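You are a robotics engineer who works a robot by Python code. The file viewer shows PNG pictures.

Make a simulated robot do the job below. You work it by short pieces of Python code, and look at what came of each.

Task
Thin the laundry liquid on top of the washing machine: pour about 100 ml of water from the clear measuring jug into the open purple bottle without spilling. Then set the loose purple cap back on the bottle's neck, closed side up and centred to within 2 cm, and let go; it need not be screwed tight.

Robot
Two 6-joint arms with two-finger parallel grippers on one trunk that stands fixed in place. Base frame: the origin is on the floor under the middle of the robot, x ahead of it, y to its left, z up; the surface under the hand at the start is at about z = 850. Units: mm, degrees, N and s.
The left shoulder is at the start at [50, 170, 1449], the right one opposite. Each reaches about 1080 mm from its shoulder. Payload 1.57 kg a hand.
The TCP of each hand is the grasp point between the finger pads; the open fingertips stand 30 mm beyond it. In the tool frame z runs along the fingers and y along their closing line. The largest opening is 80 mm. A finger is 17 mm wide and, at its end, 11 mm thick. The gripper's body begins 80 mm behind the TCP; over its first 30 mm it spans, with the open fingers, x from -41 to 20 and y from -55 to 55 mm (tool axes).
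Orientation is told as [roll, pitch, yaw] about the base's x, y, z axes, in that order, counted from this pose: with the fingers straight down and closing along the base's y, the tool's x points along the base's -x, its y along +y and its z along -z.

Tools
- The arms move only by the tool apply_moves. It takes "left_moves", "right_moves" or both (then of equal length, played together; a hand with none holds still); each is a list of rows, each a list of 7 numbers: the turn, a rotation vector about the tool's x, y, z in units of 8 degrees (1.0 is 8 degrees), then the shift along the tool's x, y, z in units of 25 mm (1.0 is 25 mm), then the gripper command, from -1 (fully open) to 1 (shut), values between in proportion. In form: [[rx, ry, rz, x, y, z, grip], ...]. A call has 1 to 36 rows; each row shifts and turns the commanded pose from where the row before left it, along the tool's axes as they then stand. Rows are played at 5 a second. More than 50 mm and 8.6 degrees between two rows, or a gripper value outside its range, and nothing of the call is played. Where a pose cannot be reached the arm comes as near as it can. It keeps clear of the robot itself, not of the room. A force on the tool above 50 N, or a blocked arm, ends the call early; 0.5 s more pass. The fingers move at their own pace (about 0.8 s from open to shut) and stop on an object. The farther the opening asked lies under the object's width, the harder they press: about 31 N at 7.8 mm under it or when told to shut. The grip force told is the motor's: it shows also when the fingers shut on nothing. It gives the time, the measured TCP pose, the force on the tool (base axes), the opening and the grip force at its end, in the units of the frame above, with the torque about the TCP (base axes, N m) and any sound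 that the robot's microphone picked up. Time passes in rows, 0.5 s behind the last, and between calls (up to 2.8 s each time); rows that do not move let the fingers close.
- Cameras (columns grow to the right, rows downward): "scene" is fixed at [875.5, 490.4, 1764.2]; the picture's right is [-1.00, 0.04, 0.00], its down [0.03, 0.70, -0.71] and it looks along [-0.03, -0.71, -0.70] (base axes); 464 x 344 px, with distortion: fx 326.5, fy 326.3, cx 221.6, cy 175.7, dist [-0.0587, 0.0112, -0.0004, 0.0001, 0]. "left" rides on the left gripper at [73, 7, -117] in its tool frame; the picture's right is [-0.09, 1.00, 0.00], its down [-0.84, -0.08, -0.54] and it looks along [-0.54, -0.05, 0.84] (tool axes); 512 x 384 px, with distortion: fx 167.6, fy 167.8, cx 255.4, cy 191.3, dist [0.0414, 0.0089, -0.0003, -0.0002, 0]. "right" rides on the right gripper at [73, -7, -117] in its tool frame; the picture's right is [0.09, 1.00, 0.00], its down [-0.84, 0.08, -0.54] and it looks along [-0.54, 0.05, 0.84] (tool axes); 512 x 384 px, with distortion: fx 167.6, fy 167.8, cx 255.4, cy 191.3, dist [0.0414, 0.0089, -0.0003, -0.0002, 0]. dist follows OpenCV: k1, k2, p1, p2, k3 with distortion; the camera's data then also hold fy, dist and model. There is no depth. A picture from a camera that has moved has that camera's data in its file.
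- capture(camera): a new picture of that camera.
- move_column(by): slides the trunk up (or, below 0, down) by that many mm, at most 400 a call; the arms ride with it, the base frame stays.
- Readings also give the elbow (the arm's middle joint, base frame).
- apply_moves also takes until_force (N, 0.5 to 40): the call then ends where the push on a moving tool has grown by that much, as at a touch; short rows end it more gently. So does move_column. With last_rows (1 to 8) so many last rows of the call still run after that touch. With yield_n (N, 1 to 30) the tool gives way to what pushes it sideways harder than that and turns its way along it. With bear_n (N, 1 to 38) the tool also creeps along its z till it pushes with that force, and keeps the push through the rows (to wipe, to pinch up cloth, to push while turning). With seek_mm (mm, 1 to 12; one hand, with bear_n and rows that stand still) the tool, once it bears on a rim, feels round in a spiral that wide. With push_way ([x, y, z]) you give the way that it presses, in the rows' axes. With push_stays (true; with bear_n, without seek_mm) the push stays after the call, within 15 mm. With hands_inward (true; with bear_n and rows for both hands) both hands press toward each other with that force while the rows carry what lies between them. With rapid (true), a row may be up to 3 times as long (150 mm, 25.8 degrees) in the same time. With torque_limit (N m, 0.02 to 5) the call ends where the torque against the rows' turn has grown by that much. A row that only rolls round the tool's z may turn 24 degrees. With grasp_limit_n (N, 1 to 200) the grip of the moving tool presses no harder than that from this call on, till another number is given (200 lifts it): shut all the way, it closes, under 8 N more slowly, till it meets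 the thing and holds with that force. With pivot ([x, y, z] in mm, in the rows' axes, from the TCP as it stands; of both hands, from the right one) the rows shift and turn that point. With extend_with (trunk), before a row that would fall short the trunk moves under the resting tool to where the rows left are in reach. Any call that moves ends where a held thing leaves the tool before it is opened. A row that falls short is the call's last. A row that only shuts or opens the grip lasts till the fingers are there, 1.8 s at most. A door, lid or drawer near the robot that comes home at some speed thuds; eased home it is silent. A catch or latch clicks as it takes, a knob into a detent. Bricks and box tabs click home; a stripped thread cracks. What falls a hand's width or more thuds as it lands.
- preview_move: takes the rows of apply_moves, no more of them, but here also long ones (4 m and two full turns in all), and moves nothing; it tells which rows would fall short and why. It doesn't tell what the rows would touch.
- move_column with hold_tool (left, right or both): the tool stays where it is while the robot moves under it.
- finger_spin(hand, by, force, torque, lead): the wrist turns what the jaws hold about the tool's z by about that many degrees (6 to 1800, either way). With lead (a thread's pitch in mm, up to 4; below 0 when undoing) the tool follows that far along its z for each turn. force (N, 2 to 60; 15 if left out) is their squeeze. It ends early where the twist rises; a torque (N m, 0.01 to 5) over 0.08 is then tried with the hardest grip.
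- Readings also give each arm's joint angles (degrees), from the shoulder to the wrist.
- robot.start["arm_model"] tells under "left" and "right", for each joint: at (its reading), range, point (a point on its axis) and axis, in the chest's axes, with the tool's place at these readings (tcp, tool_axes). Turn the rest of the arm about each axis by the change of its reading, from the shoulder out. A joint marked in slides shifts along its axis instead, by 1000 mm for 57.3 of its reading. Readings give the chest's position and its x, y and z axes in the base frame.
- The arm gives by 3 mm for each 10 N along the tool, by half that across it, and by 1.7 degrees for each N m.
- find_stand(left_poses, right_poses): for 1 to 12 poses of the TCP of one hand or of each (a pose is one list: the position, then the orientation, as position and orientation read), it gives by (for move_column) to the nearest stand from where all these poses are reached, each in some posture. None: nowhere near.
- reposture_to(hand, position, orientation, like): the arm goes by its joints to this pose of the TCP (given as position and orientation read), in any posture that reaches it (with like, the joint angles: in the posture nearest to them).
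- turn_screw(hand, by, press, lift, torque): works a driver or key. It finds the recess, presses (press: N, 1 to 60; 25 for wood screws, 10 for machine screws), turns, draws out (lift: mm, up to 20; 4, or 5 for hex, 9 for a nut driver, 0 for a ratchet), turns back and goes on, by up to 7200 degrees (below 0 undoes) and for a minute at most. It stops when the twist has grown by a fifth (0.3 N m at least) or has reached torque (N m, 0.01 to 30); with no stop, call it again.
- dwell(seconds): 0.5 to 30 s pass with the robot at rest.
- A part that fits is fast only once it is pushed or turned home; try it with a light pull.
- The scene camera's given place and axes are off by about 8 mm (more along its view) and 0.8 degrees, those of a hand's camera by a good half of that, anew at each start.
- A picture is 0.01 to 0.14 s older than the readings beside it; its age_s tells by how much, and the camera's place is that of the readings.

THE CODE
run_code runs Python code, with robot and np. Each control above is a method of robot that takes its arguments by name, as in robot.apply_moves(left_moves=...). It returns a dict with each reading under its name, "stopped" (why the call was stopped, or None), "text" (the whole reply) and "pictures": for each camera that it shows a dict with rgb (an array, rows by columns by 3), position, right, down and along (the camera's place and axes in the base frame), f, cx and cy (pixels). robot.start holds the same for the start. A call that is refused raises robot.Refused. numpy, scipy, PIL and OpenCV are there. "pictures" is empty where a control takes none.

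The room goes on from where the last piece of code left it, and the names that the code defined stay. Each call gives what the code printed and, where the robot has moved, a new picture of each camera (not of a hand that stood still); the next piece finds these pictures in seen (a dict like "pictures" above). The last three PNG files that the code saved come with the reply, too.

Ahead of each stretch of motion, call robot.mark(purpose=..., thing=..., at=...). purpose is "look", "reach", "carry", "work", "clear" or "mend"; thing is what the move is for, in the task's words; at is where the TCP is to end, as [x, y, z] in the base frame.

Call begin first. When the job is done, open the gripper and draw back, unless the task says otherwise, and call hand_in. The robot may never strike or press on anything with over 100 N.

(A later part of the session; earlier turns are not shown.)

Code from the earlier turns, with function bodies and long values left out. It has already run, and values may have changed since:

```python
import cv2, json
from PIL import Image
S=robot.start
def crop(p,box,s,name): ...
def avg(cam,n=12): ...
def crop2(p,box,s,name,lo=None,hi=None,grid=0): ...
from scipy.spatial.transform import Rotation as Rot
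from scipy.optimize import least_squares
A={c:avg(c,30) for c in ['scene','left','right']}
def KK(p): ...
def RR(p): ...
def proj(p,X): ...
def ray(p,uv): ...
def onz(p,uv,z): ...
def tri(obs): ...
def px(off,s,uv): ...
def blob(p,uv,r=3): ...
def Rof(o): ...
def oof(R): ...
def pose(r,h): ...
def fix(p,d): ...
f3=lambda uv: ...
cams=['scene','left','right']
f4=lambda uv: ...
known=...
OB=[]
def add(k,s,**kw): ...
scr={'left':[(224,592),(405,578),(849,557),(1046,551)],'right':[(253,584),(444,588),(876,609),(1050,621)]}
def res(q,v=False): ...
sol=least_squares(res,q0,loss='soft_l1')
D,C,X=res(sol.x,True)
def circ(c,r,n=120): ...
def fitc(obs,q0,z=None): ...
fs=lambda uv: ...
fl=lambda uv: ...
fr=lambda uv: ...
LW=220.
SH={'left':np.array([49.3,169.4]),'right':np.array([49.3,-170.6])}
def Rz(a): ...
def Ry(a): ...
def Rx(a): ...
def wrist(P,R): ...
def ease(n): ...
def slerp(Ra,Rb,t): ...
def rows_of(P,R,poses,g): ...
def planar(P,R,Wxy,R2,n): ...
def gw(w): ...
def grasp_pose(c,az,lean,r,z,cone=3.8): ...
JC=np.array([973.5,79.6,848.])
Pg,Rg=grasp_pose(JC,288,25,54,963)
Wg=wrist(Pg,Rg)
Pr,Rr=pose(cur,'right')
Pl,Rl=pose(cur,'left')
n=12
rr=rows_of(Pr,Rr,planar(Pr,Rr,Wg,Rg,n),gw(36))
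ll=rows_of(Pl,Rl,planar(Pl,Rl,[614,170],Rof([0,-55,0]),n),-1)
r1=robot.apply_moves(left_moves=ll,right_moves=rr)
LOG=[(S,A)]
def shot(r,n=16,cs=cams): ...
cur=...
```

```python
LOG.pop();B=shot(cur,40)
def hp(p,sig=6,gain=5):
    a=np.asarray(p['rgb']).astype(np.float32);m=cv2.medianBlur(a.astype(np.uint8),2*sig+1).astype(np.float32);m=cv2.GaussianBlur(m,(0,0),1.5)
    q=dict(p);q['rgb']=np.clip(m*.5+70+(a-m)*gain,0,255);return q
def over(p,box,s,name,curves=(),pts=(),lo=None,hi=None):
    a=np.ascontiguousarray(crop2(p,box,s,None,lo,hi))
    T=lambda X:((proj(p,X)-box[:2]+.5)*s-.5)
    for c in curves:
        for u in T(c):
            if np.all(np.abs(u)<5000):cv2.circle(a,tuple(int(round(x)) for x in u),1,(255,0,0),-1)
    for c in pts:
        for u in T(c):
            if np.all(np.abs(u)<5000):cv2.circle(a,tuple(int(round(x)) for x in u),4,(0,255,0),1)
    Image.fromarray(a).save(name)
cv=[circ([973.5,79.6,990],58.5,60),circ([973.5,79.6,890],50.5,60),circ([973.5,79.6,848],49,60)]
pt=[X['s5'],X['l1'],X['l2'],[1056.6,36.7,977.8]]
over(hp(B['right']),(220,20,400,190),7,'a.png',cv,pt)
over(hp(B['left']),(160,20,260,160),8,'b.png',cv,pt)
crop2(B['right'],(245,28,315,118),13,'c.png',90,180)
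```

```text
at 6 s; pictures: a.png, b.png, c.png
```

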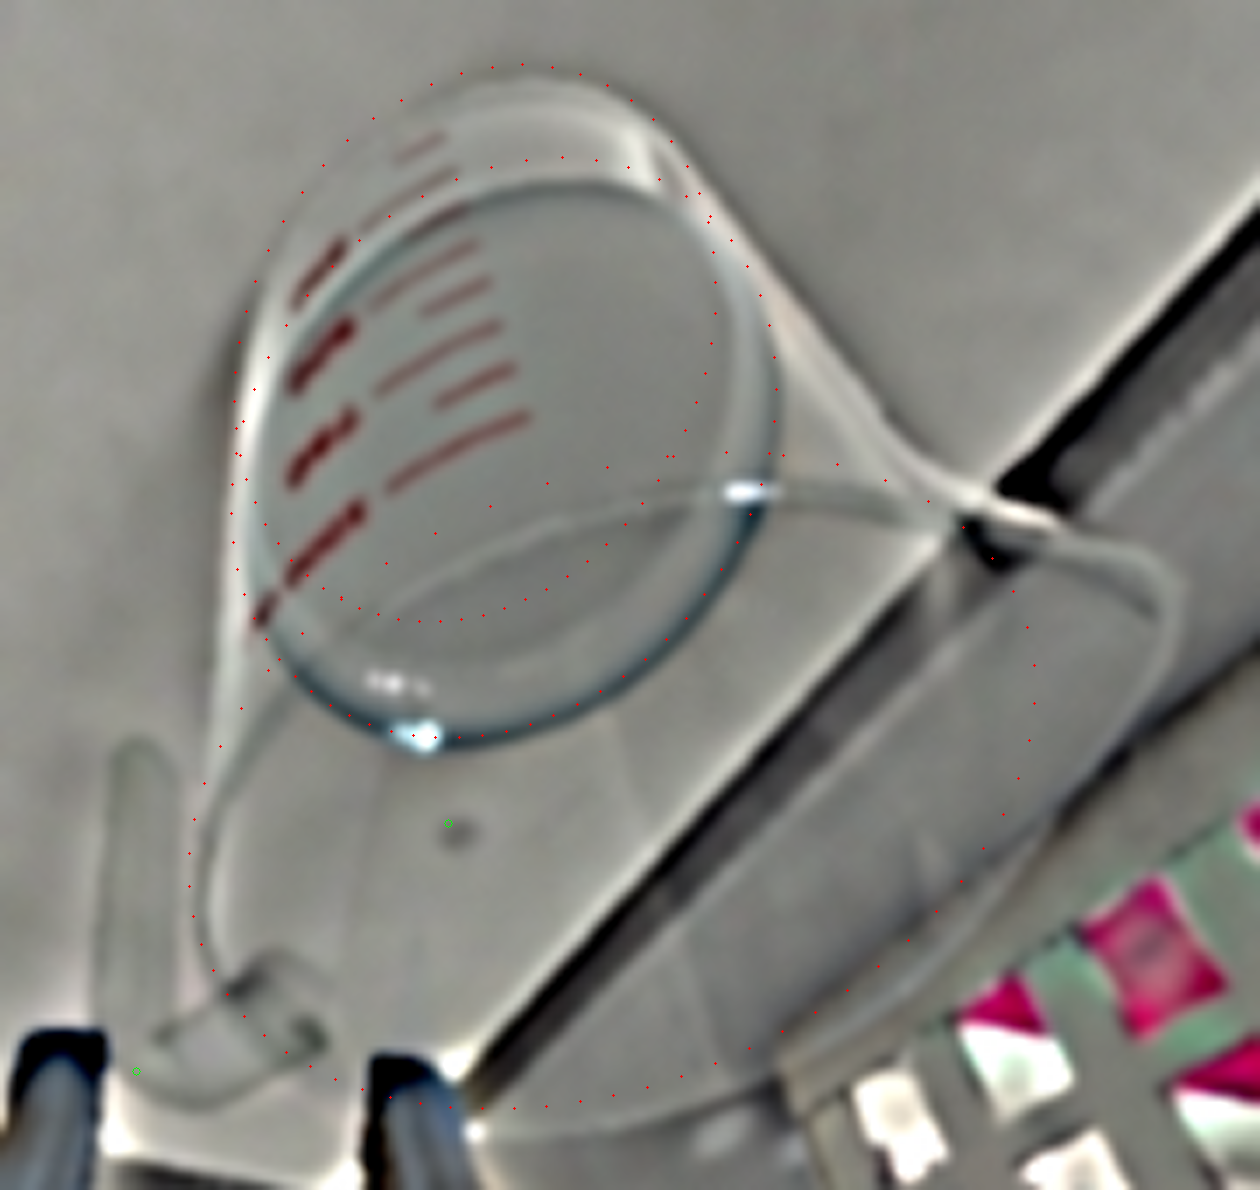

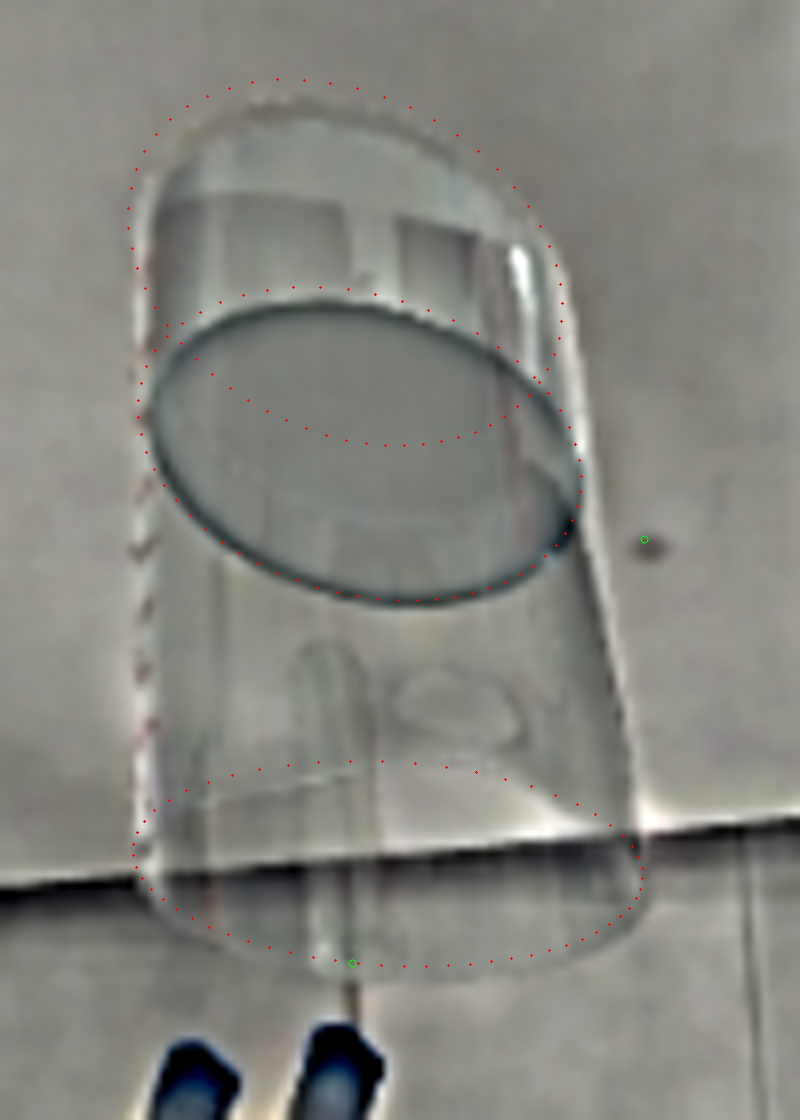

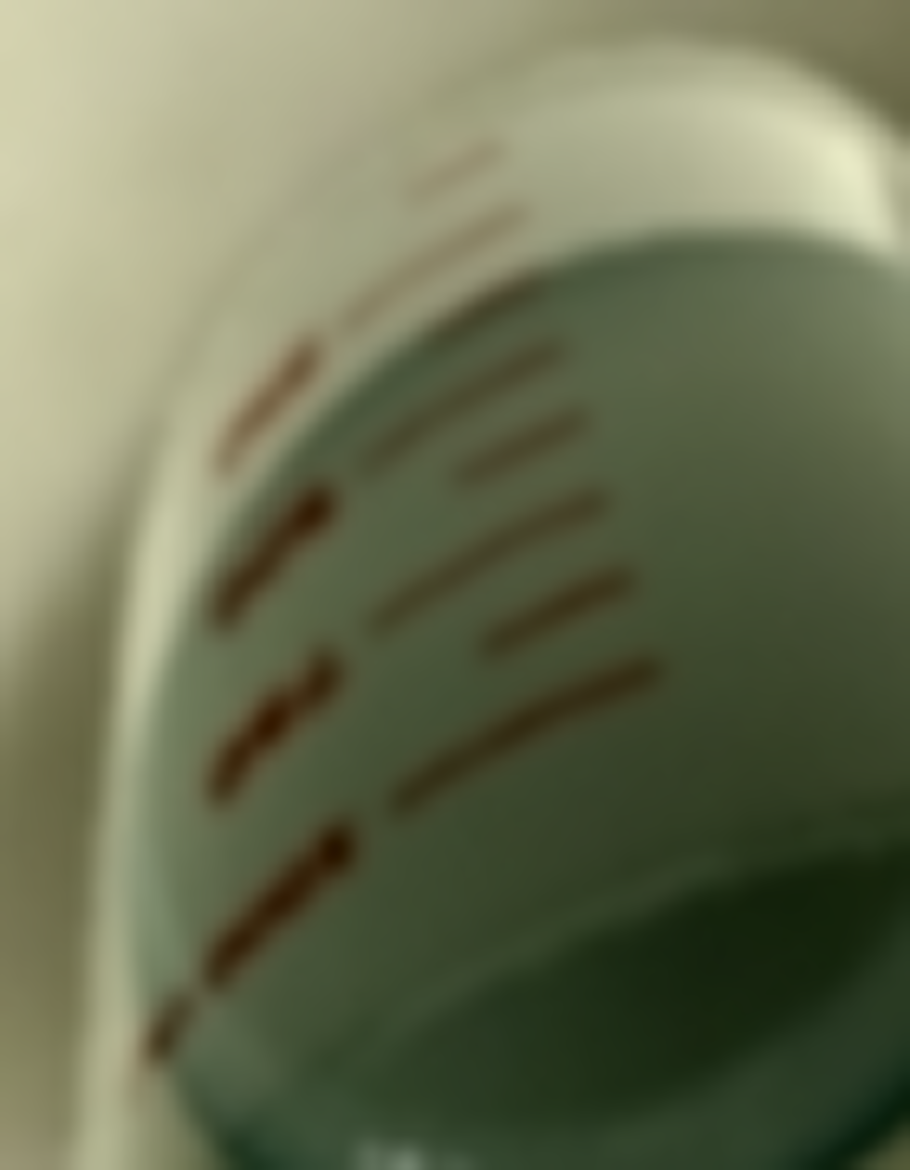

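```python
V={('A',c):A[c] for c in cams};V.update({('B',c):LOG[-1][1][c] for c in cams})
gr=lambda uv:px((220,20),7,uv);gl=lambda uv:px((160,20),8,uv)
OB2=[(('A',c),k,uv,s) for c,k,uv,s in OB]
OB2+=[(('B','right'),'s5',gr((456,833)),.3),(('B','left'),'s5',gl((649,548)),.3),(('B','left'),'s1',f3((98,114)),.5),(('B','left'),'s2',f3((149,87)),.5),
(('B','right'),'l1',f3((166,250)),.5),(('B','right'),'l2',f3((264,162)),.5),(('B','left'),'l1',f3((357,393)),.4),(('B','left'),'l2',f3((351,314)),.4),(('B','left'),'rc',f3((86,541)),.6)]
CO=[(('A','scene'),'water',fs([(620,402),(750,432),(850,560),(490,445),(400,530),(350,640),(590,900),(700,870),(480,875),(790,810)])),(('A','left'),'water',fl([(470,178),(590,205),(690,350),(660,478),(500,547),(380,515),(290,395),(340,235)])),
(('B','right'),'water',gr([(560,178),(650,193),(400,235),(310,312),(782,400),(765,510),(690,637),(600,708),(470,750),(330,705),(280,650)])),
(('B','left'),'water',gl([(330,299),(220,316),(150,415),(190,513),(290,581),(410,606),(530,576),(584,490),(540,392),(440,323)])),
(('A','scene'),'rim',fs([(600,108),(450,145),(330,220),(750,160),(850,265),(238,430),(260,540),(360,675),(520,722)])),(('A','left'),'rim',fl([(728,630),(690,740),(600,812),(480,842),(260,790),(175,715)])),
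(('B','right'),'rim',gr([(540,528),(420,588),(290,700),(222,795),(196,890),(210,965),(560,1140),(680,1118),(900,1000)])),(('B','left'),'rim',gl([(138,880),(200,942),(420,982),(560,966),(630,932),(650,885)])),
(('B','right'),'base',gr([(530,74),(450,90),(600,88),(350,160)])),(('B','left'),'base',gl([(310,100),(220,120),(170,160),(420,125),(490,175)])),(('A','scene'),'base',fs([(600,980),(700,960),(800,890),(490,950)])),(('A','left'),'base',fl([(480,115),(380,140),(600,145)]))]
CI={'water':[974,80,892,50],'rim':[974,80,992,58],'base':[974,80,851,47]}
known2=[(('A',c),S,h,Y,uv,s) for c,h,Y,uv,s in known]
def BA():
    global D,X,CI,zt,VD
    ks=sorted({o[1] for o in OB2});cs=sorted(CI);vs=sorted(k for k in V if k[1]!='scene')
    def unpack(q):
        i=23+3*len(ks);j=i+4*len(cs)
        return {c:q[6*n:6*n+6] for n,c in enumerate(cams)},q[18],q[19:23],{k:q[23+3*n:26+3*n] for n,k in enumerate(ks)},{k:q[i+4*n:i+4*n+4] for n,k in enumerate(cs)},{k:q[j+6*n:j+6*n+6] for n,k in enumerate(vs)}
    def f(q,v=False):
        D,zt,(sx,sy1,sy2,sz),X,CI,VD=unpack(q);Cc={k:fix(V[k],D[k[1]]+VD.get(k,0)) for k in V};r=[]
        for c in cams:
            s=1 if c=='scene' else .55;r+=list(D[c][:3]/(7*s))+list(D[c][3:]/(.7*s))
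        for k in vs:r+=list(VD[k][:3]/.8)+list(VD[k][3:]/.12)
        r.append((zt-850)/3)
        r+=[(X[k][2]-zt)/(.3 if k[0]=='s' else 3) for k in ks if k[0]=='s' or k in('FL','FR')]
        r+=[X['w1'][0]-X['w2'][0],X['w1'][0]-X['w4'][0],X['w1'][2]-X['w3'][2],X['w1'][1]-X['w2'][1],X['w1'][1]-X['w4'][1]]
        r+=list((CI['water'][:2]-CI['rim'][:2])/.2)+list((CI['base'][:2]-CI['rim'][:2])/.2)
        for c,k,uv,s in OB2:
            e=proj(Cc[c],X[k])[0]-uv;r+=list(e/s)
            if v and abs(e).max()>.7:print(c,k,e)
        for c,st,h,Y,uv,s in known2:
            P,R=pose(st,h);r+=list((proj(Cc[c] if c[1]!=h else fix(V[c],D[h]),P+R@Y)[0]-uv)/s)
        for h in scr:
            P,R=pose(S,h);r+=list(((proj(fix(A[h],D[h]),[P+R@[sx,y,sz] for y in(-sy2,-sy1,sy1,sy2)])-f4(scr[h]))/.8).ravel())
        for c,k,uv in CO:
            e=cdist_(proj(Cc[c],circ(CI[k][:3],CI[k][3],90)),uv);r+=list(e/.6)
            if v:print(c,k,np.round(np.sqrt(np.mean(e**2)),2))
        return np.array(r)
    q0=np.r_[np.concatenate([D[c] for c in cams]),849,sol.x[19:23],np.concatenate([X[k] for k in ks]),np.concatenate([CI[k] for k in cs]),np.zeros(6*len(vs))]
    s=least_squares(f,q0,loss='soft_l1',max_nfev=25,x_scale='jac');f(s.x,True);D,zt,_,X,CI,VD=unpack(s.x);print(s.cost,D,zt,CI,VD,sep='\n')
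def cdist_(poly,uv):
    a=poly[:-1];d=poly[1:]-a;w=uv[:,None]-a[None];t=np.clip((w*d).sum(2)/((d*d).sum(1)+1e-12),0,1);e=np.linalg.norm(w-t[...,None]*d,axis=2);i=e.argmin(1);n=np.arange(len(uv))
    return e[n,i]*np.sign(d[i,0]*w[n,i,1]-d[i,1]*w[n,i,0])
BA();print({k:X[k] for k in('neck','cap')})
cam=lambda t,c:fix(V[t,c],D[c]+VD.get((t,c),0))
print('spout',tri([(cam('B','right'),gr((1178,580))),(cam('A','left'),fl((525,318)))]))
print('handle',tri([(cam('A','scene'),fs((135,240))),(cam('A','left'),fl((322,895))),(cam('B','right'),gr((160,1085)))]),tri([(cam('B','right'),gr((138,740))),(cam('A','left'),fl((378,630))),(cam('B','left'),gl((325,645)))]))
```

```text
('A', 'left') rc [-0.77 -0.24]
('A', 'scene') water 0.33
('A', 'left') water 0.39
('B', 'right') water 0.47
('B', 'left') water 0.19
('A', 'scene') rim 0.54
('A', 'left') rim 0.38
('B', 'right') rim 0.51
('B', 'left') rim 0.22
('B', 'right') base 0.34
('B', 'left') base 0.59
('A', 'scene') base 0.2
('A', 'left') base 0.46
35.458952820444935
{'scene': array([ 0.98, -6.54,  5.32,  0.01, -1.2 , -0.13]), 'left': array([ 1.7 , -0.35, -0.38, -0.16,  0.32,  0.17]), 'right': array([ 3.33, -2.98, -4.23,  0.07, -0.23, -0.12])}
849.3437084642158
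{'base': array([973.3 ,  80.99, 853.21,  50.54]), 'rim': array([973.28,  80.99, 994.81,  58.96]), 'water': array([973.31,  80.9 , 891.48,  50.14])}
{('A', 'left'): array([ 0.27,  0.17, -0.85,  0.07,  0.02, -0.03]), ('A', 'right'): array([ 0.38,  0.42,  0.19,  0.05, -0.12, -0.01]), ('B', 'left'): array([-0.28,  0.29, -0.61, -0.07,  0.01,  0.05]), ('B', 'right'): array([-0.24, -1.15,  0.28, -0.06,  0.09,  0.02])}
{'neck': array([ 995.16, -216.93, 1100.08]), 'cap': array([ 820.75, -348.61,  887.43])}
spout (array([907.98, 111.14, 993.7 ]), [array([ 1.5, -2.8]), array([0.2, 0.7])])
handle (array([1055.26,   39.45,  980.81]), [array([0.4, 0.4]), array([0. , 0.1]), array([-0.9,  0.5])]) (array([1056.35,   34.4 ,  878.01]), [array([0.3, 0.9]), array([-0. , -0.1]), array([-0.4, -0.4])])
at 6 s; pictures: none, as the robot has not moved
```

```python
robot.mark(purpose='reach',thing='clear measuring jug',at=[990,28,966])
r=robot.move_column(by=-83.5);print(r['text']);rE=r
E=shot(r,24);V.update({('E',c):LOG[-1][1][c] for c in cams})
cv=[circ(CI[k][:3],CI[k][3],60) for k in CI]
over(hp(E['right']),(170,0,512,260),4,'a.png',cv)
if r['stopped'] is None and np.linalg.norm(r['right_force'])<3:
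    cur=robot.apply_moves(right_moves=[[0,0,0,0,0,0,gw(w)] for w in (26,17,10,4,0,0)]);print(cur['text']);rF=cur
    F=shot(cur,24);V.update({('F',c):LOG[-1][1][c] for c in cams})
    over(hp(F['right']),(170,0,512,260),4,'b.png',cv)
    over(hp(F['left']),(130,30,290,220),6,'c.png',cv)
```

```text
clock: 8.0
left_position: [791.5, 170.2, 1038.1]
left_orientation: [-0.3, -55.2, 0.3]
left_force: [0.7, -0.5, -0.5]
left_torque: [0.02, -0.03, 0.01]
left_width: 79.9
left_finger_force: 0.1
left_joint angles: [0.0, 0.0, 3.3, 5.8, 0.2, -34.7, -0.1]
left_elbow: [507.2, 172.3, 1167.9]
right_position: [989.6, 28.0, 964.1]
right_orientation: [3.9, -25.1, 16.2]
right_force: [0.1, -0.3, -0.2]
right_torque: [0.0, 0.02, -0.01]
right_width: 36.1
right_finger_force: 0.1
right_joint angles: [-10.4, 0.0, 13.3, 13.5, 7.0, -65.4, -8.2]
right_elbow: [803.0, -30.9, 1164.4]
trunk travel left (down, up): [-671.0, 299.0]
chest position: [1.6, -0.3, 1164.7]
chest axes: [[1.0, 0.0, -0.0016], [0.0, 1.0, -0.0003], [0.0016, 0.0003, 1.0]]
clock: 15.4
left_position: [791.7, 170.3, 1038.0]
left_orientation: [-0.4, -55.1, 0.4]
left_force: [-0.8, 0.6, -0.1]
left_mean force: [-0.01, -0.03, 0.01]
left_torque: [0.04, -0.01, 0.0]
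left_width: 79.9
left_finger_force: 0.0
left_joint angles: [0.0, 0.0, 3.3, 5.8, 0.2, -34.8, -0.1]
left_elbow: [507.2, 172.3, 1167.9]
right_position: [989.7, 28.1, 963.9]
right_orientation: [3.9, -24.7, 16.1]
right_force: [-0.4, 0.4, -0.7]
right_mean force: [0.06, 0.44, -0.05]
right_torque: [0.06, 0.09, -0.03]
right_width: 7.6
right_finger_force: 8.4
right_joint angles: [-10.4, 0.0, 13.3, 13.5, 7.0, -65.8, -8.0]
right_elbow: [803.8, -29.0, 1165.2]
right joints allow a turn about the tool's z of: [180.0, -160.0]
trunk travel left (down, up): [-671.0, 299.0]
chest position: [2.5, -0.0, 1165.2]
chest axes: [[1.0, 0.0, -0.0019], [0.0, 1.0, -0.0003], [0.0019, 0.0003, 1.0]]
at 15 s; pictures: scene, right, left, a.png, b.png, c.png
```

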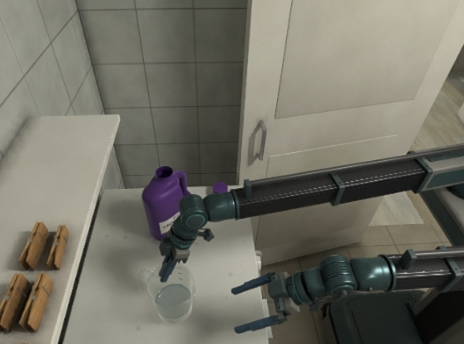

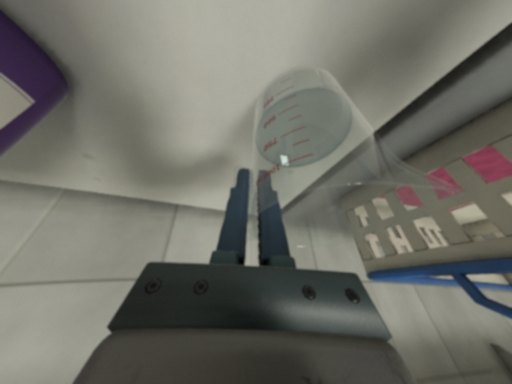

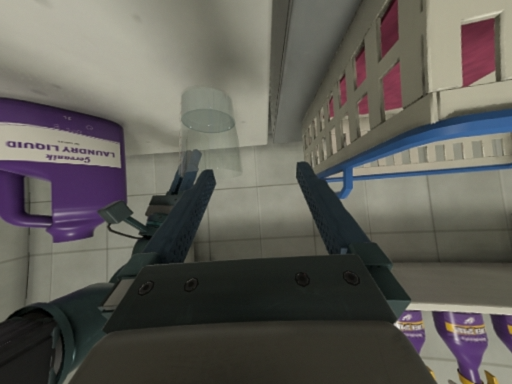

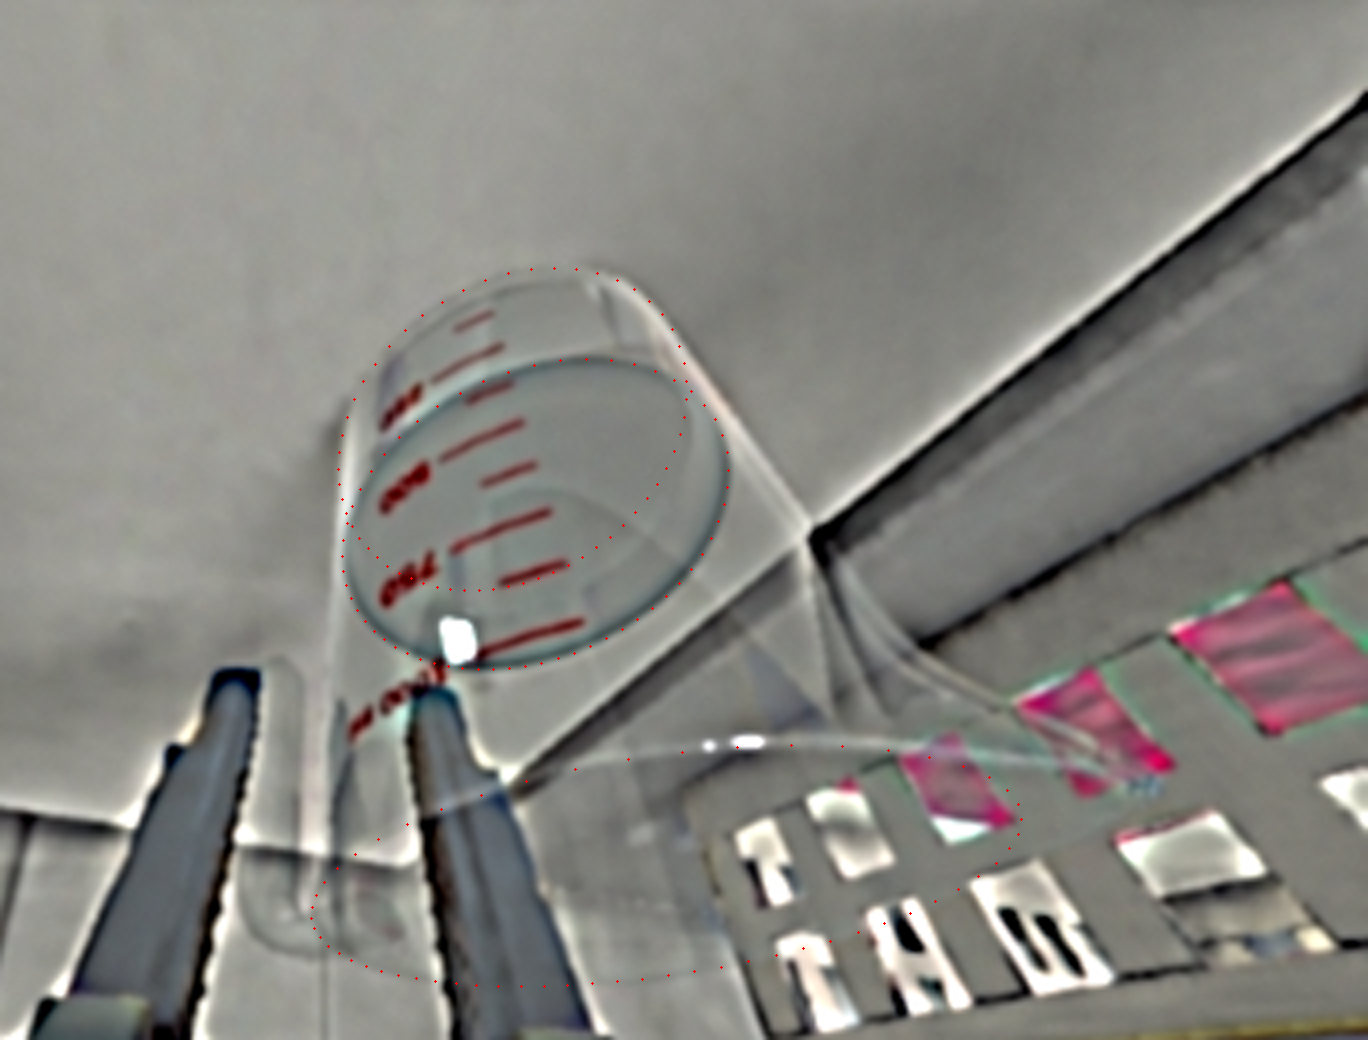

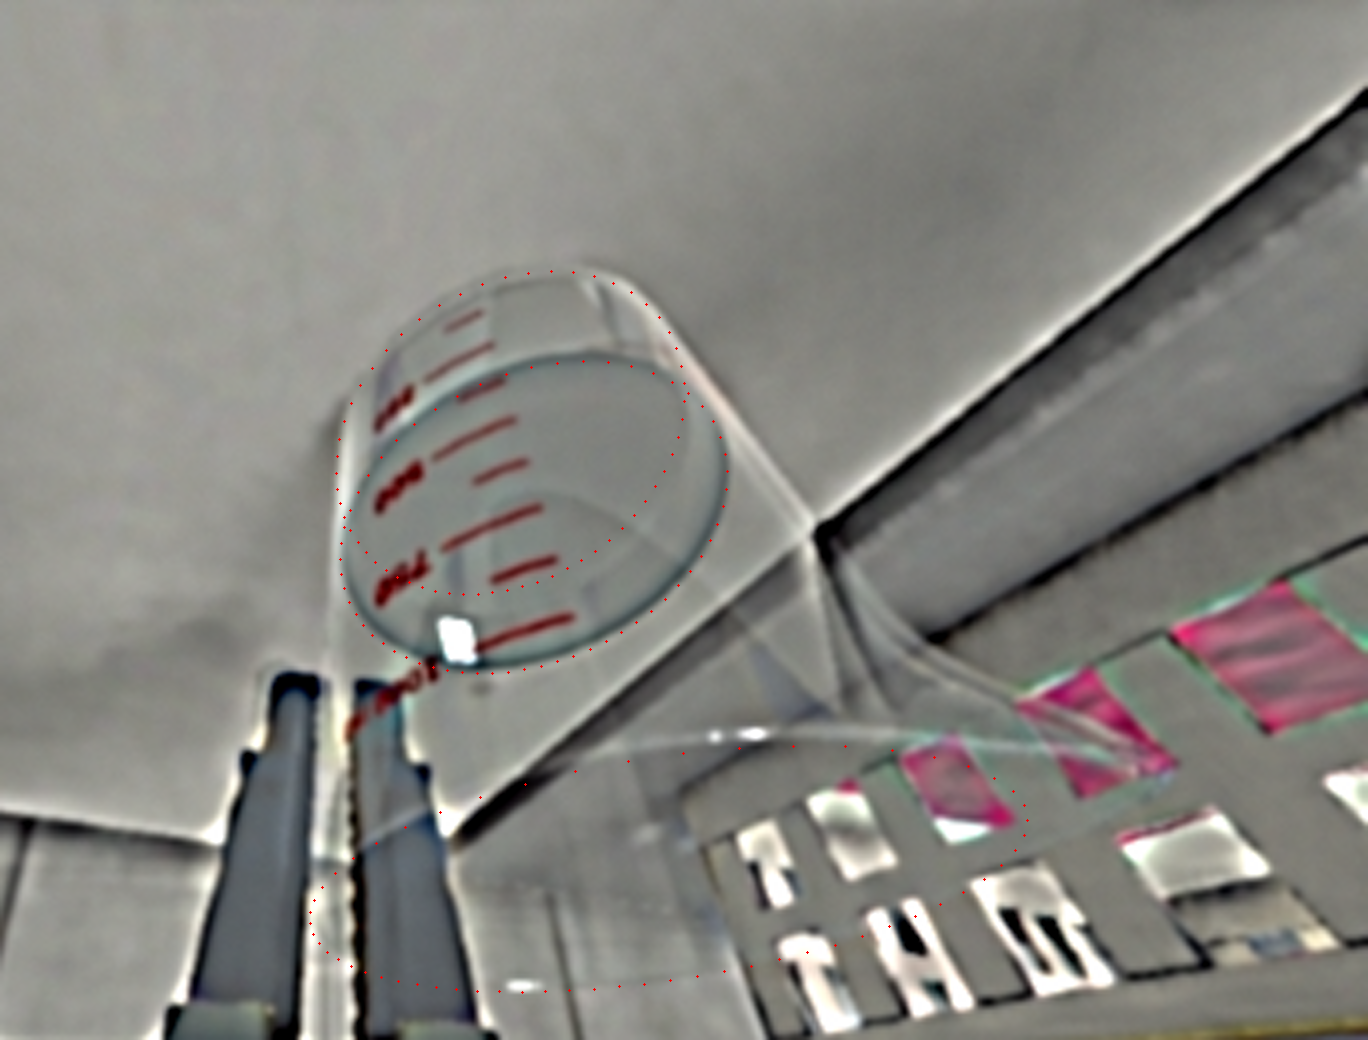

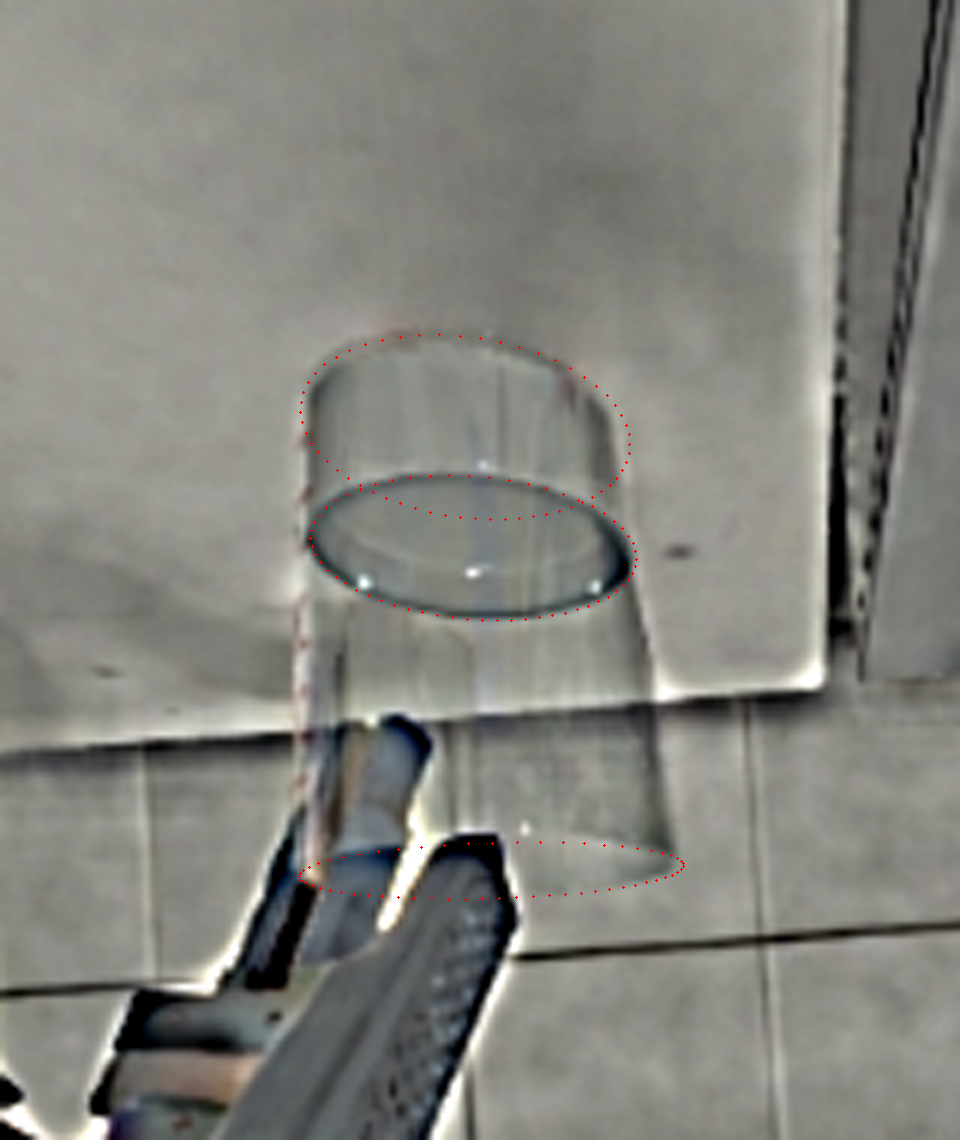

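```python
cur=robot.dwell(seconds=0.5)
def brief(r,h='right'):
    print('stopped',r['stopped']);print('\n'.join(l for l in r['text'].split('\n') if not l.startswith(('left' if h=='right' else 'right','chest axes','trunk')) and 'elbow' not in l))
brief(cur)
```

```text
stopped None
clock: 15.9
right_position: [989.7, 28.1, 963.9]
right_orientation: [3.9, -24.7, 16.1]
right_force: [0.2, 0.6, -0.4]
right_mean force: [0.04, 0.19, -0.09]
right_torque: [0.05, 0.09, -0.08]
right_width: 7.6
right_finger_force: 8.3
right_joint angles: [-10.4, 0.0, 13.3, 13.5, 7.0, -65.8, -8.0]
chest position: [2.5, -0.0, 1165.2]
at 16 s; pictures: scene
```

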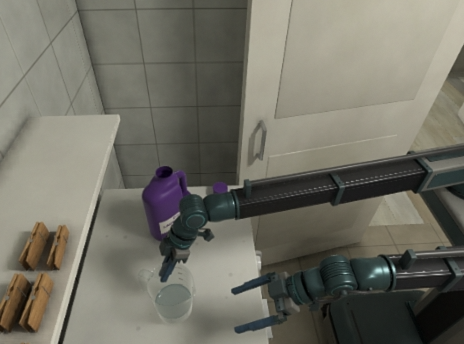

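```python
cur=robot.apply_moves(right_moves=[[0,0,0,0,0,0,1]]*2,grasp_limit_n=200);brief(cur)
```

```text
stopped None
clock: 16.5
right_position: [989.7, 28.1, 963.9]
right_orientation: [3.9, -24.7, 16.1]
right_force: [0.8, 1.3, -0.1]
right_mean force: [-0.36, 0.52, 0.08]
right_torque: [0.02, 0.1, -0.02]
right_width: 7.6
right_finger_force: 8.4
right_joint angles: [-10.4, 0.0, 13.3, 13.5, 7.0, -65.8, -8.0]
right joints allow a turn about the tool's z of: [180.0, -160.0]
chest position: [2.5, -0.0, 1165.2]
at 16 s; pictures: scene
```

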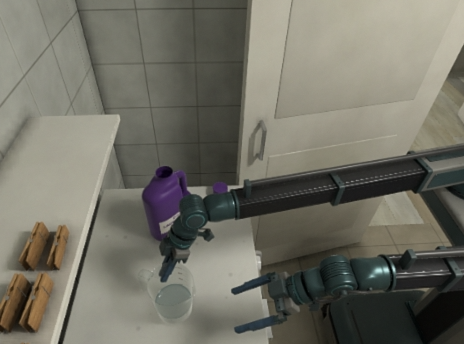

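```python
cur=robot.apply_moves(right_moves=[[0,0,0,0,0,0,1]]*2,grasp_limit_n=30);brief(cur)
```

```text
stopped None
clock: 17.1
right_position: [989.7, 28.1, 963.9]
right_orientation: [3.9, -24.7, 16.1]
right_force: [0.5, 0.7, 0.0]
right_mean force: [0.17, 0.82, -0.05]
right_torque: [0.06, 0.1, -0.03]
right_width: 7.6
right_finger_force: 8.5
right_joint angles: [-10.4, 0.0, 13.3, 13.5, 7.0, -65.8, -8.0]
right joints allow a turn about the tool's z of: [180.0, -160.0]
chest position: [2.5, -0.0, 1165.2]
at 17 s; pictures: scene
```

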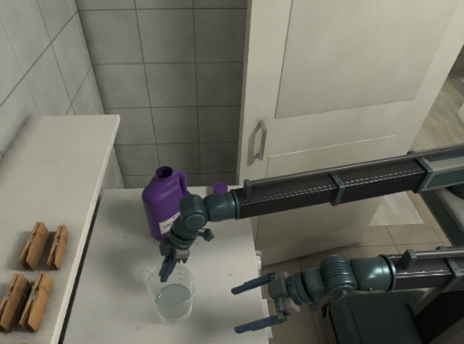

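```python
robot.mark(purpose='mend',thing='clear measuring jug',at=[990,28,964])
cur=robot.apply_moves(right_moves=[[0,0,0,0,0,0,gw(15)],[0,0,0,0,0,0,1],[0,0,0,0,0,0,1]],grasp_limit_n=200);brief(cur)
```

```text
stopped None
clock: 18.8
right_position: [989.7, 27.7, 964.1]
right_orientation: [4.2, -24.8, 15.8]
right_force: [0.6, 0.8, 0.1]
right_mean force: [0.38, 0.39, 0.02]
right_torque: [0.12, 0.0, -0.08]
right_width: 7.4
right_finger_force: 31.0
right_joint angles: [-10.4, 0.0, 13.3, 13.5, 7.0, -65.7, -7.8]
right joints allow a turn about the tool's z of: [180.0, -160.0]
chest position: [2.3, -0.1, 1165.2]
at 19 s; pictures: scene
```

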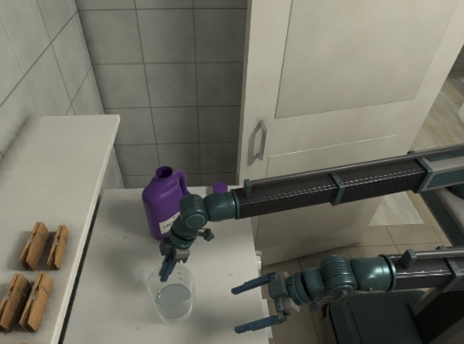

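```python
rG=cur;G=shot(cur,24);V.update({('G',c):LOG[-1][1][c] for c in cams})
ge=lambda uv:px((170,0),4,uv)
mE=ge([(493,313),(503,346),(513,382),(524,422),(536,464),(551,511),(566,564),(584,621),(455,329),(433,382),(467,402),(440,461),(482,486),(451,551),(501,583)])
mB=gr([(444,135),(456,170),(467,206),(479,243),(490,282),(501,324),(514,367),(529,416),(397,162),(362,229),(408,237),(370,308),(421,315),(378,395),(436,406)])
JC=np.r_[CI['rim'][:2],zt];H=145.
ro=lambda z:48.5+(58.8-48.5)*z/H
from scipy.optimize import brentq
def oncone(p,uv):
    o=[]
    for d in ray(p,uv):
        f=lambda t:np.linalg.norm((p['position']+t*d-JC)[:2])-ro((p['position']+t*d-JC)[2])
        ts=np.arange(20,400,2.);i=next(i for i,t in enumerate(ts) if f(t)<0);o.append(p['position']+brentq(f,ts[i-1],ts[i])*d-JC)
    return np.array(o)
pol=lambda M:np.c_[np.hypot(M[:,0],M[:,1]),np.degrees(np.arctan2(M[:,1],M[:,0]))%360,M[:,2]]
print(np.c_[pol(oncone(cam('E','right'),mE)),pol(oncone(cam('B','right'),mB)),pol(np.array([tri([(cam('E','right'),a),(cam('B','right'),b)])[0] for a,b in zip(mE,mB)])-JC)])
sp=tri([(cam('B','right'),gr((1180,590))),(cam('A','left'),fl((525,318))),(cam('E','right'),ge((1132,778)))]);print(sp,pol((sp[0]-JC)[None]))
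over(hp(G['right']),(230,50,490,260),5,'a.png',cv)
```

```text
[[ 49.72 219.73  17.13  49.59 221.02  15.31  51.56 220.69  20.89]
 [ 50.88 219.61  33.44  50.83 220.66  32.83  51.68 220.28  35.01]
 [ 51.99 219.7   49.14  51.98 220.55  48.99  52.36 220.19  49.85]
 [ 53.09 219.82  64.6   53.06 220.37  64.23  53.53 220.18  65.3 ]
 [ 54.11 219.88  78.97  54.09 220.42  78.65  54.5  220.22  79.54]
 [ 55.12 219.7   93.23  55.09 220.58  92.71  55.76 220.25  94.05]
 [ 56.11 219.83 107.13  56.03 220.53 106.01  57.17 220.36 108.25]
 [ 57.04 219.72 120.2   57.01 220.48 119.77  57.55 220.19 120.69]
 [ 49.68 230.06  16.61  49.59 230.46  15.41  50.52 230.14  18.21]
 [ 50.9  237.89  33.81  50.76 238.86  31.88  51.8  237.99  35.23]
 [ 52.02 230.35  49.55  51.96 230.74  48.69  52.61 230.46  50.46]
 [ 53.11 238.36  64.86  53.02 238.67  63.64  53.88 238.2   65.96]
 [ 54.16 230.42  79.63  54.04 230.77  77.98  55.38 230.41  81.2 ]
 [ 55.14 238.19  93.41  55.08 238.66  92.68  55.46 238.29  93.72]
 [ 56.09 230.27 106.86  56.06 230.84 106.43  56.32 230.52 107.06]]
(array([908.95, 111.34, 993.64]), [array([-0., -3.]), array([0.4, 1.1]), array([ 4. , -0.5])]) [[ 71.13 154.75 144.29]]
at 19 s; pictures: a.png
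```

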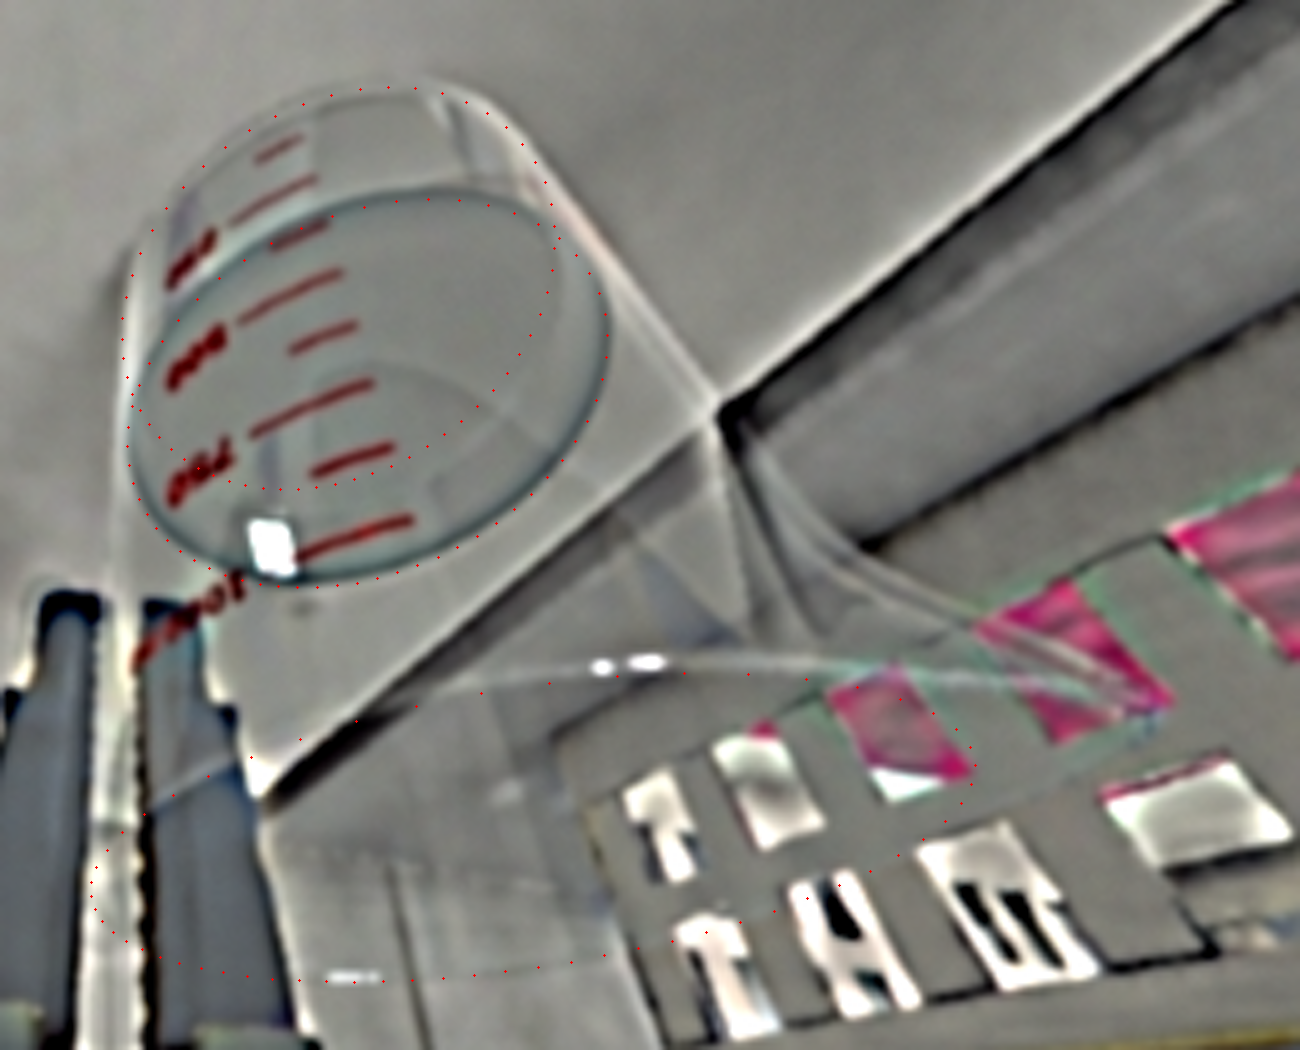

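```python
from scipy.ndimage import map_coordinates
JR0=Rz(153.5)
def red(p,sg):
    a=np.asarray(p['rgb']).astype(np.float32);r=(a[...,0]-a[...,1])/(a.mean(2)+1);return cv2.GaussianBlur(np.clip(r+.005,0,.3),(0,0),sg)
pE=fix(V['E','right'],D['right'])
az,zz=np.meshgrid(np.radians(np.arange(215,272,.7)),np.arange(10,128,.8));az=az.ravel();zz=zz.ravel()
MW=np.c_[ro(zz)*np.cos(az),ro(zz)*np.sin(az),zz];MJ=MW@JR0
samp=lambda im,uv:map_coordinates(im,[uv[:,1],uv[:,0]],order=1,mode='nearest')
TM={sg:samp(red(pE,sg),proj(pE,MW+JC)) for sg in(2.5,.8)}
P,R=pose(rE,'right');TJ0=(R.T@(JC-P),R.T@JR0)
LIP=np.array([69.5,0,144.3])
def track(r,p,q0=np.zeros(6),tip=None):
    P,R=pose(r,'right');q=np.r_[q0,1.]
    def T(q):
        dR=Rot.from_rotvec(np.radians(q[3:6])).as_matrix();return dR@TJ0[0]+q[:3],dR@TJ0[1]
    for sg in TM:
        im=red(p,sg).astype(float)
        def f(q):
            t,Rj=T(q);o=np.r_[(samp(im,proj(p,P+(t+MJ@Rj.T)@R.T))-q[6]*TM[sg])/.08,q[:3]/[1,.5,1],q[3:6]/5]
            if tip is not None:o=np.r_[o,(proj(p,P+R@(t+Rj@TIP))[0]-tip)/1.]
            return o
        s=least_squares(f,q);q=s.x
    print('slip',q,'cost',round(s.cost,1));return T(q),q[:6]
d=ray(pE,ge((1132,778)))[0];TIP=(pE['position']+d*((sp[0]-pE['position'])@d)-JC)@JR0;print(TIP)
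TJ,qs=track(rG,G['right'],tip=px((230,50),5,(1148,716)))
P,R=pose(rG,'right');print(P+R@TJ[0],Rot.from_matrix(R@TJ[1]).as_euler('xyz',degrees=True))
zs=np.arange(2.25,145,.5);ri=47.8+.0636*zs
def vol(th,xl,zl=144.5):
    t=np.radians(th);x0=xl+(zs-zl)/np.tan(t);u=np.clip(x0/ri,-1,1);return np.sum(ri**2*(np.arccos(u)-u*np.sqrt(1-u*u)))*.5/1000
volz=lambda z:np.sum(np.pi*ri**2*np.clip((z-zs)/.5+.5,0,1))*.5/1000
print([round(volz(z)) for z in(34.5,42.1,65,93.7,120.4)])
WJ=TJ[1].T@(np.array([0,0,-LW])-TJ[0]);print('wrist in jug',WJ)
for th in range(48,76,2):print(th,round(vol(th,57)),round(vol(th,69.5)),Ry(th)@(WJ-LIP))
```

```text
[ 69.89   1.38 144.05]
slip [ 0.22 -0.75 -1.78 -0.88 -0.44 -1.83  0.97] cost 73.7
[971.48  79.83 851.11] [ -0.41  -0.   155.22]
[245, 305, 494, 746, 996]
wrist in jug [ 21.04 109.56 312.96]
48 652 531 [ 92.91 109.56 148.87]
50 614 485 [ 98.05 109.56 145.53]
52 573 437 [103.07 109.56 142.02]
54 529 389 [107.97 109.56 138.34]
56 484 342 [112.73 109.56 134.49]
58 438 298 [117.35 109.56 130.47]
60 393 255 [121.83 109.56 126.3 ]
62 349 215 [126.17 109.56 121.97]
64 307 178 [130.35 109.56 117.49]
66 267 143 [134.37 109.56 112.87]
68 229 112 [138.23 109.56 108.11]
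70 193 83 [141.91 109.56 103.22]
72 159 58 [145.43 109.56  98.21]
74 127 37 [148.77 109.56  93.07]
at 19 s; pictures: none, as the robot has not moved
```

```python
robot.mark(purpose='carry',thing='clear measuring jug',at=[990,28,1042])
r=robot.move_column(by=78);brief(r)
cur=robot.dwell(seconds=2);brief(cur);rL=cur
L=shot(cur,24);V.update({('L',c):LOG[-1][1][c] for c in cams})
TJ,qs=track(cur,L['right'],qs)
def jugpose(r):
    P,R=pose(r,'right');return P+R@TJ[0],R@TJ[1]
def jcurves(r):
    t,Rj=jugpose(r);return [t+c@Rj.T for c in(circ([0,0,H],58.8,60),circ([0,0,1],48.5,60))],[t+Rj@TIP]
t,Rj=jugpose(cur);print(t,Rot.from_matrix(Rj).as_euler('xyz',degrees=True),wrist(*pose(cur,'right')))
over(hp(L['right']),(230,50,490,260),5,'a.png',*jcurves(cur))
over(hp(L['left']),(130,30,290,220),6,'b.png',*jcurves(cur))
```

```text
stopped None
clock: 20.2
right_position: [989.7, 26.4, 1042.5]
right_orientation: [3.8, -25.1, 16.2]
right_force: [-0.2, -0.8, -4.2]
right_torque: [-0.2, -0.09, -0.01]
right_width: 7.3
right_finger_force: 30.9
right_joint angles: [-10.5, 0.0, 13.3, 13.5, 6.9, -65.4, -8.1]
chest position: [3.0, -0.4, 1243.7]
stopped None
clock: 22.2
right_position: [989.5, 26.5, 1042.7]
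right_orientation: [3.8, -25.1, 16.2]
right_force: [-0.1, -0.6, -4.4]
right_mean force: [0.11, -0.14, -4.39]
right_torque: [-0.21, -0.06, 0.01]
right_width: 7.3
right_finger_force: 31.2
right_joint angles: [-10.5, 0.0, 13.3, 13.5, 6.9, -65.4, -8.1]
chest position: [2.8, -0.4, 1243.7]
slip [-0.72 -0.19 -0.49 -1.02 -0.76 -1.78  1.01] cost 116.2
[973.5   79.53 928.77] [ -0.66   0.59 155.45] [ 904.15  -13.48 1241.49]
at 22 s; pictures: scene, right, left, a.png, b.png
```

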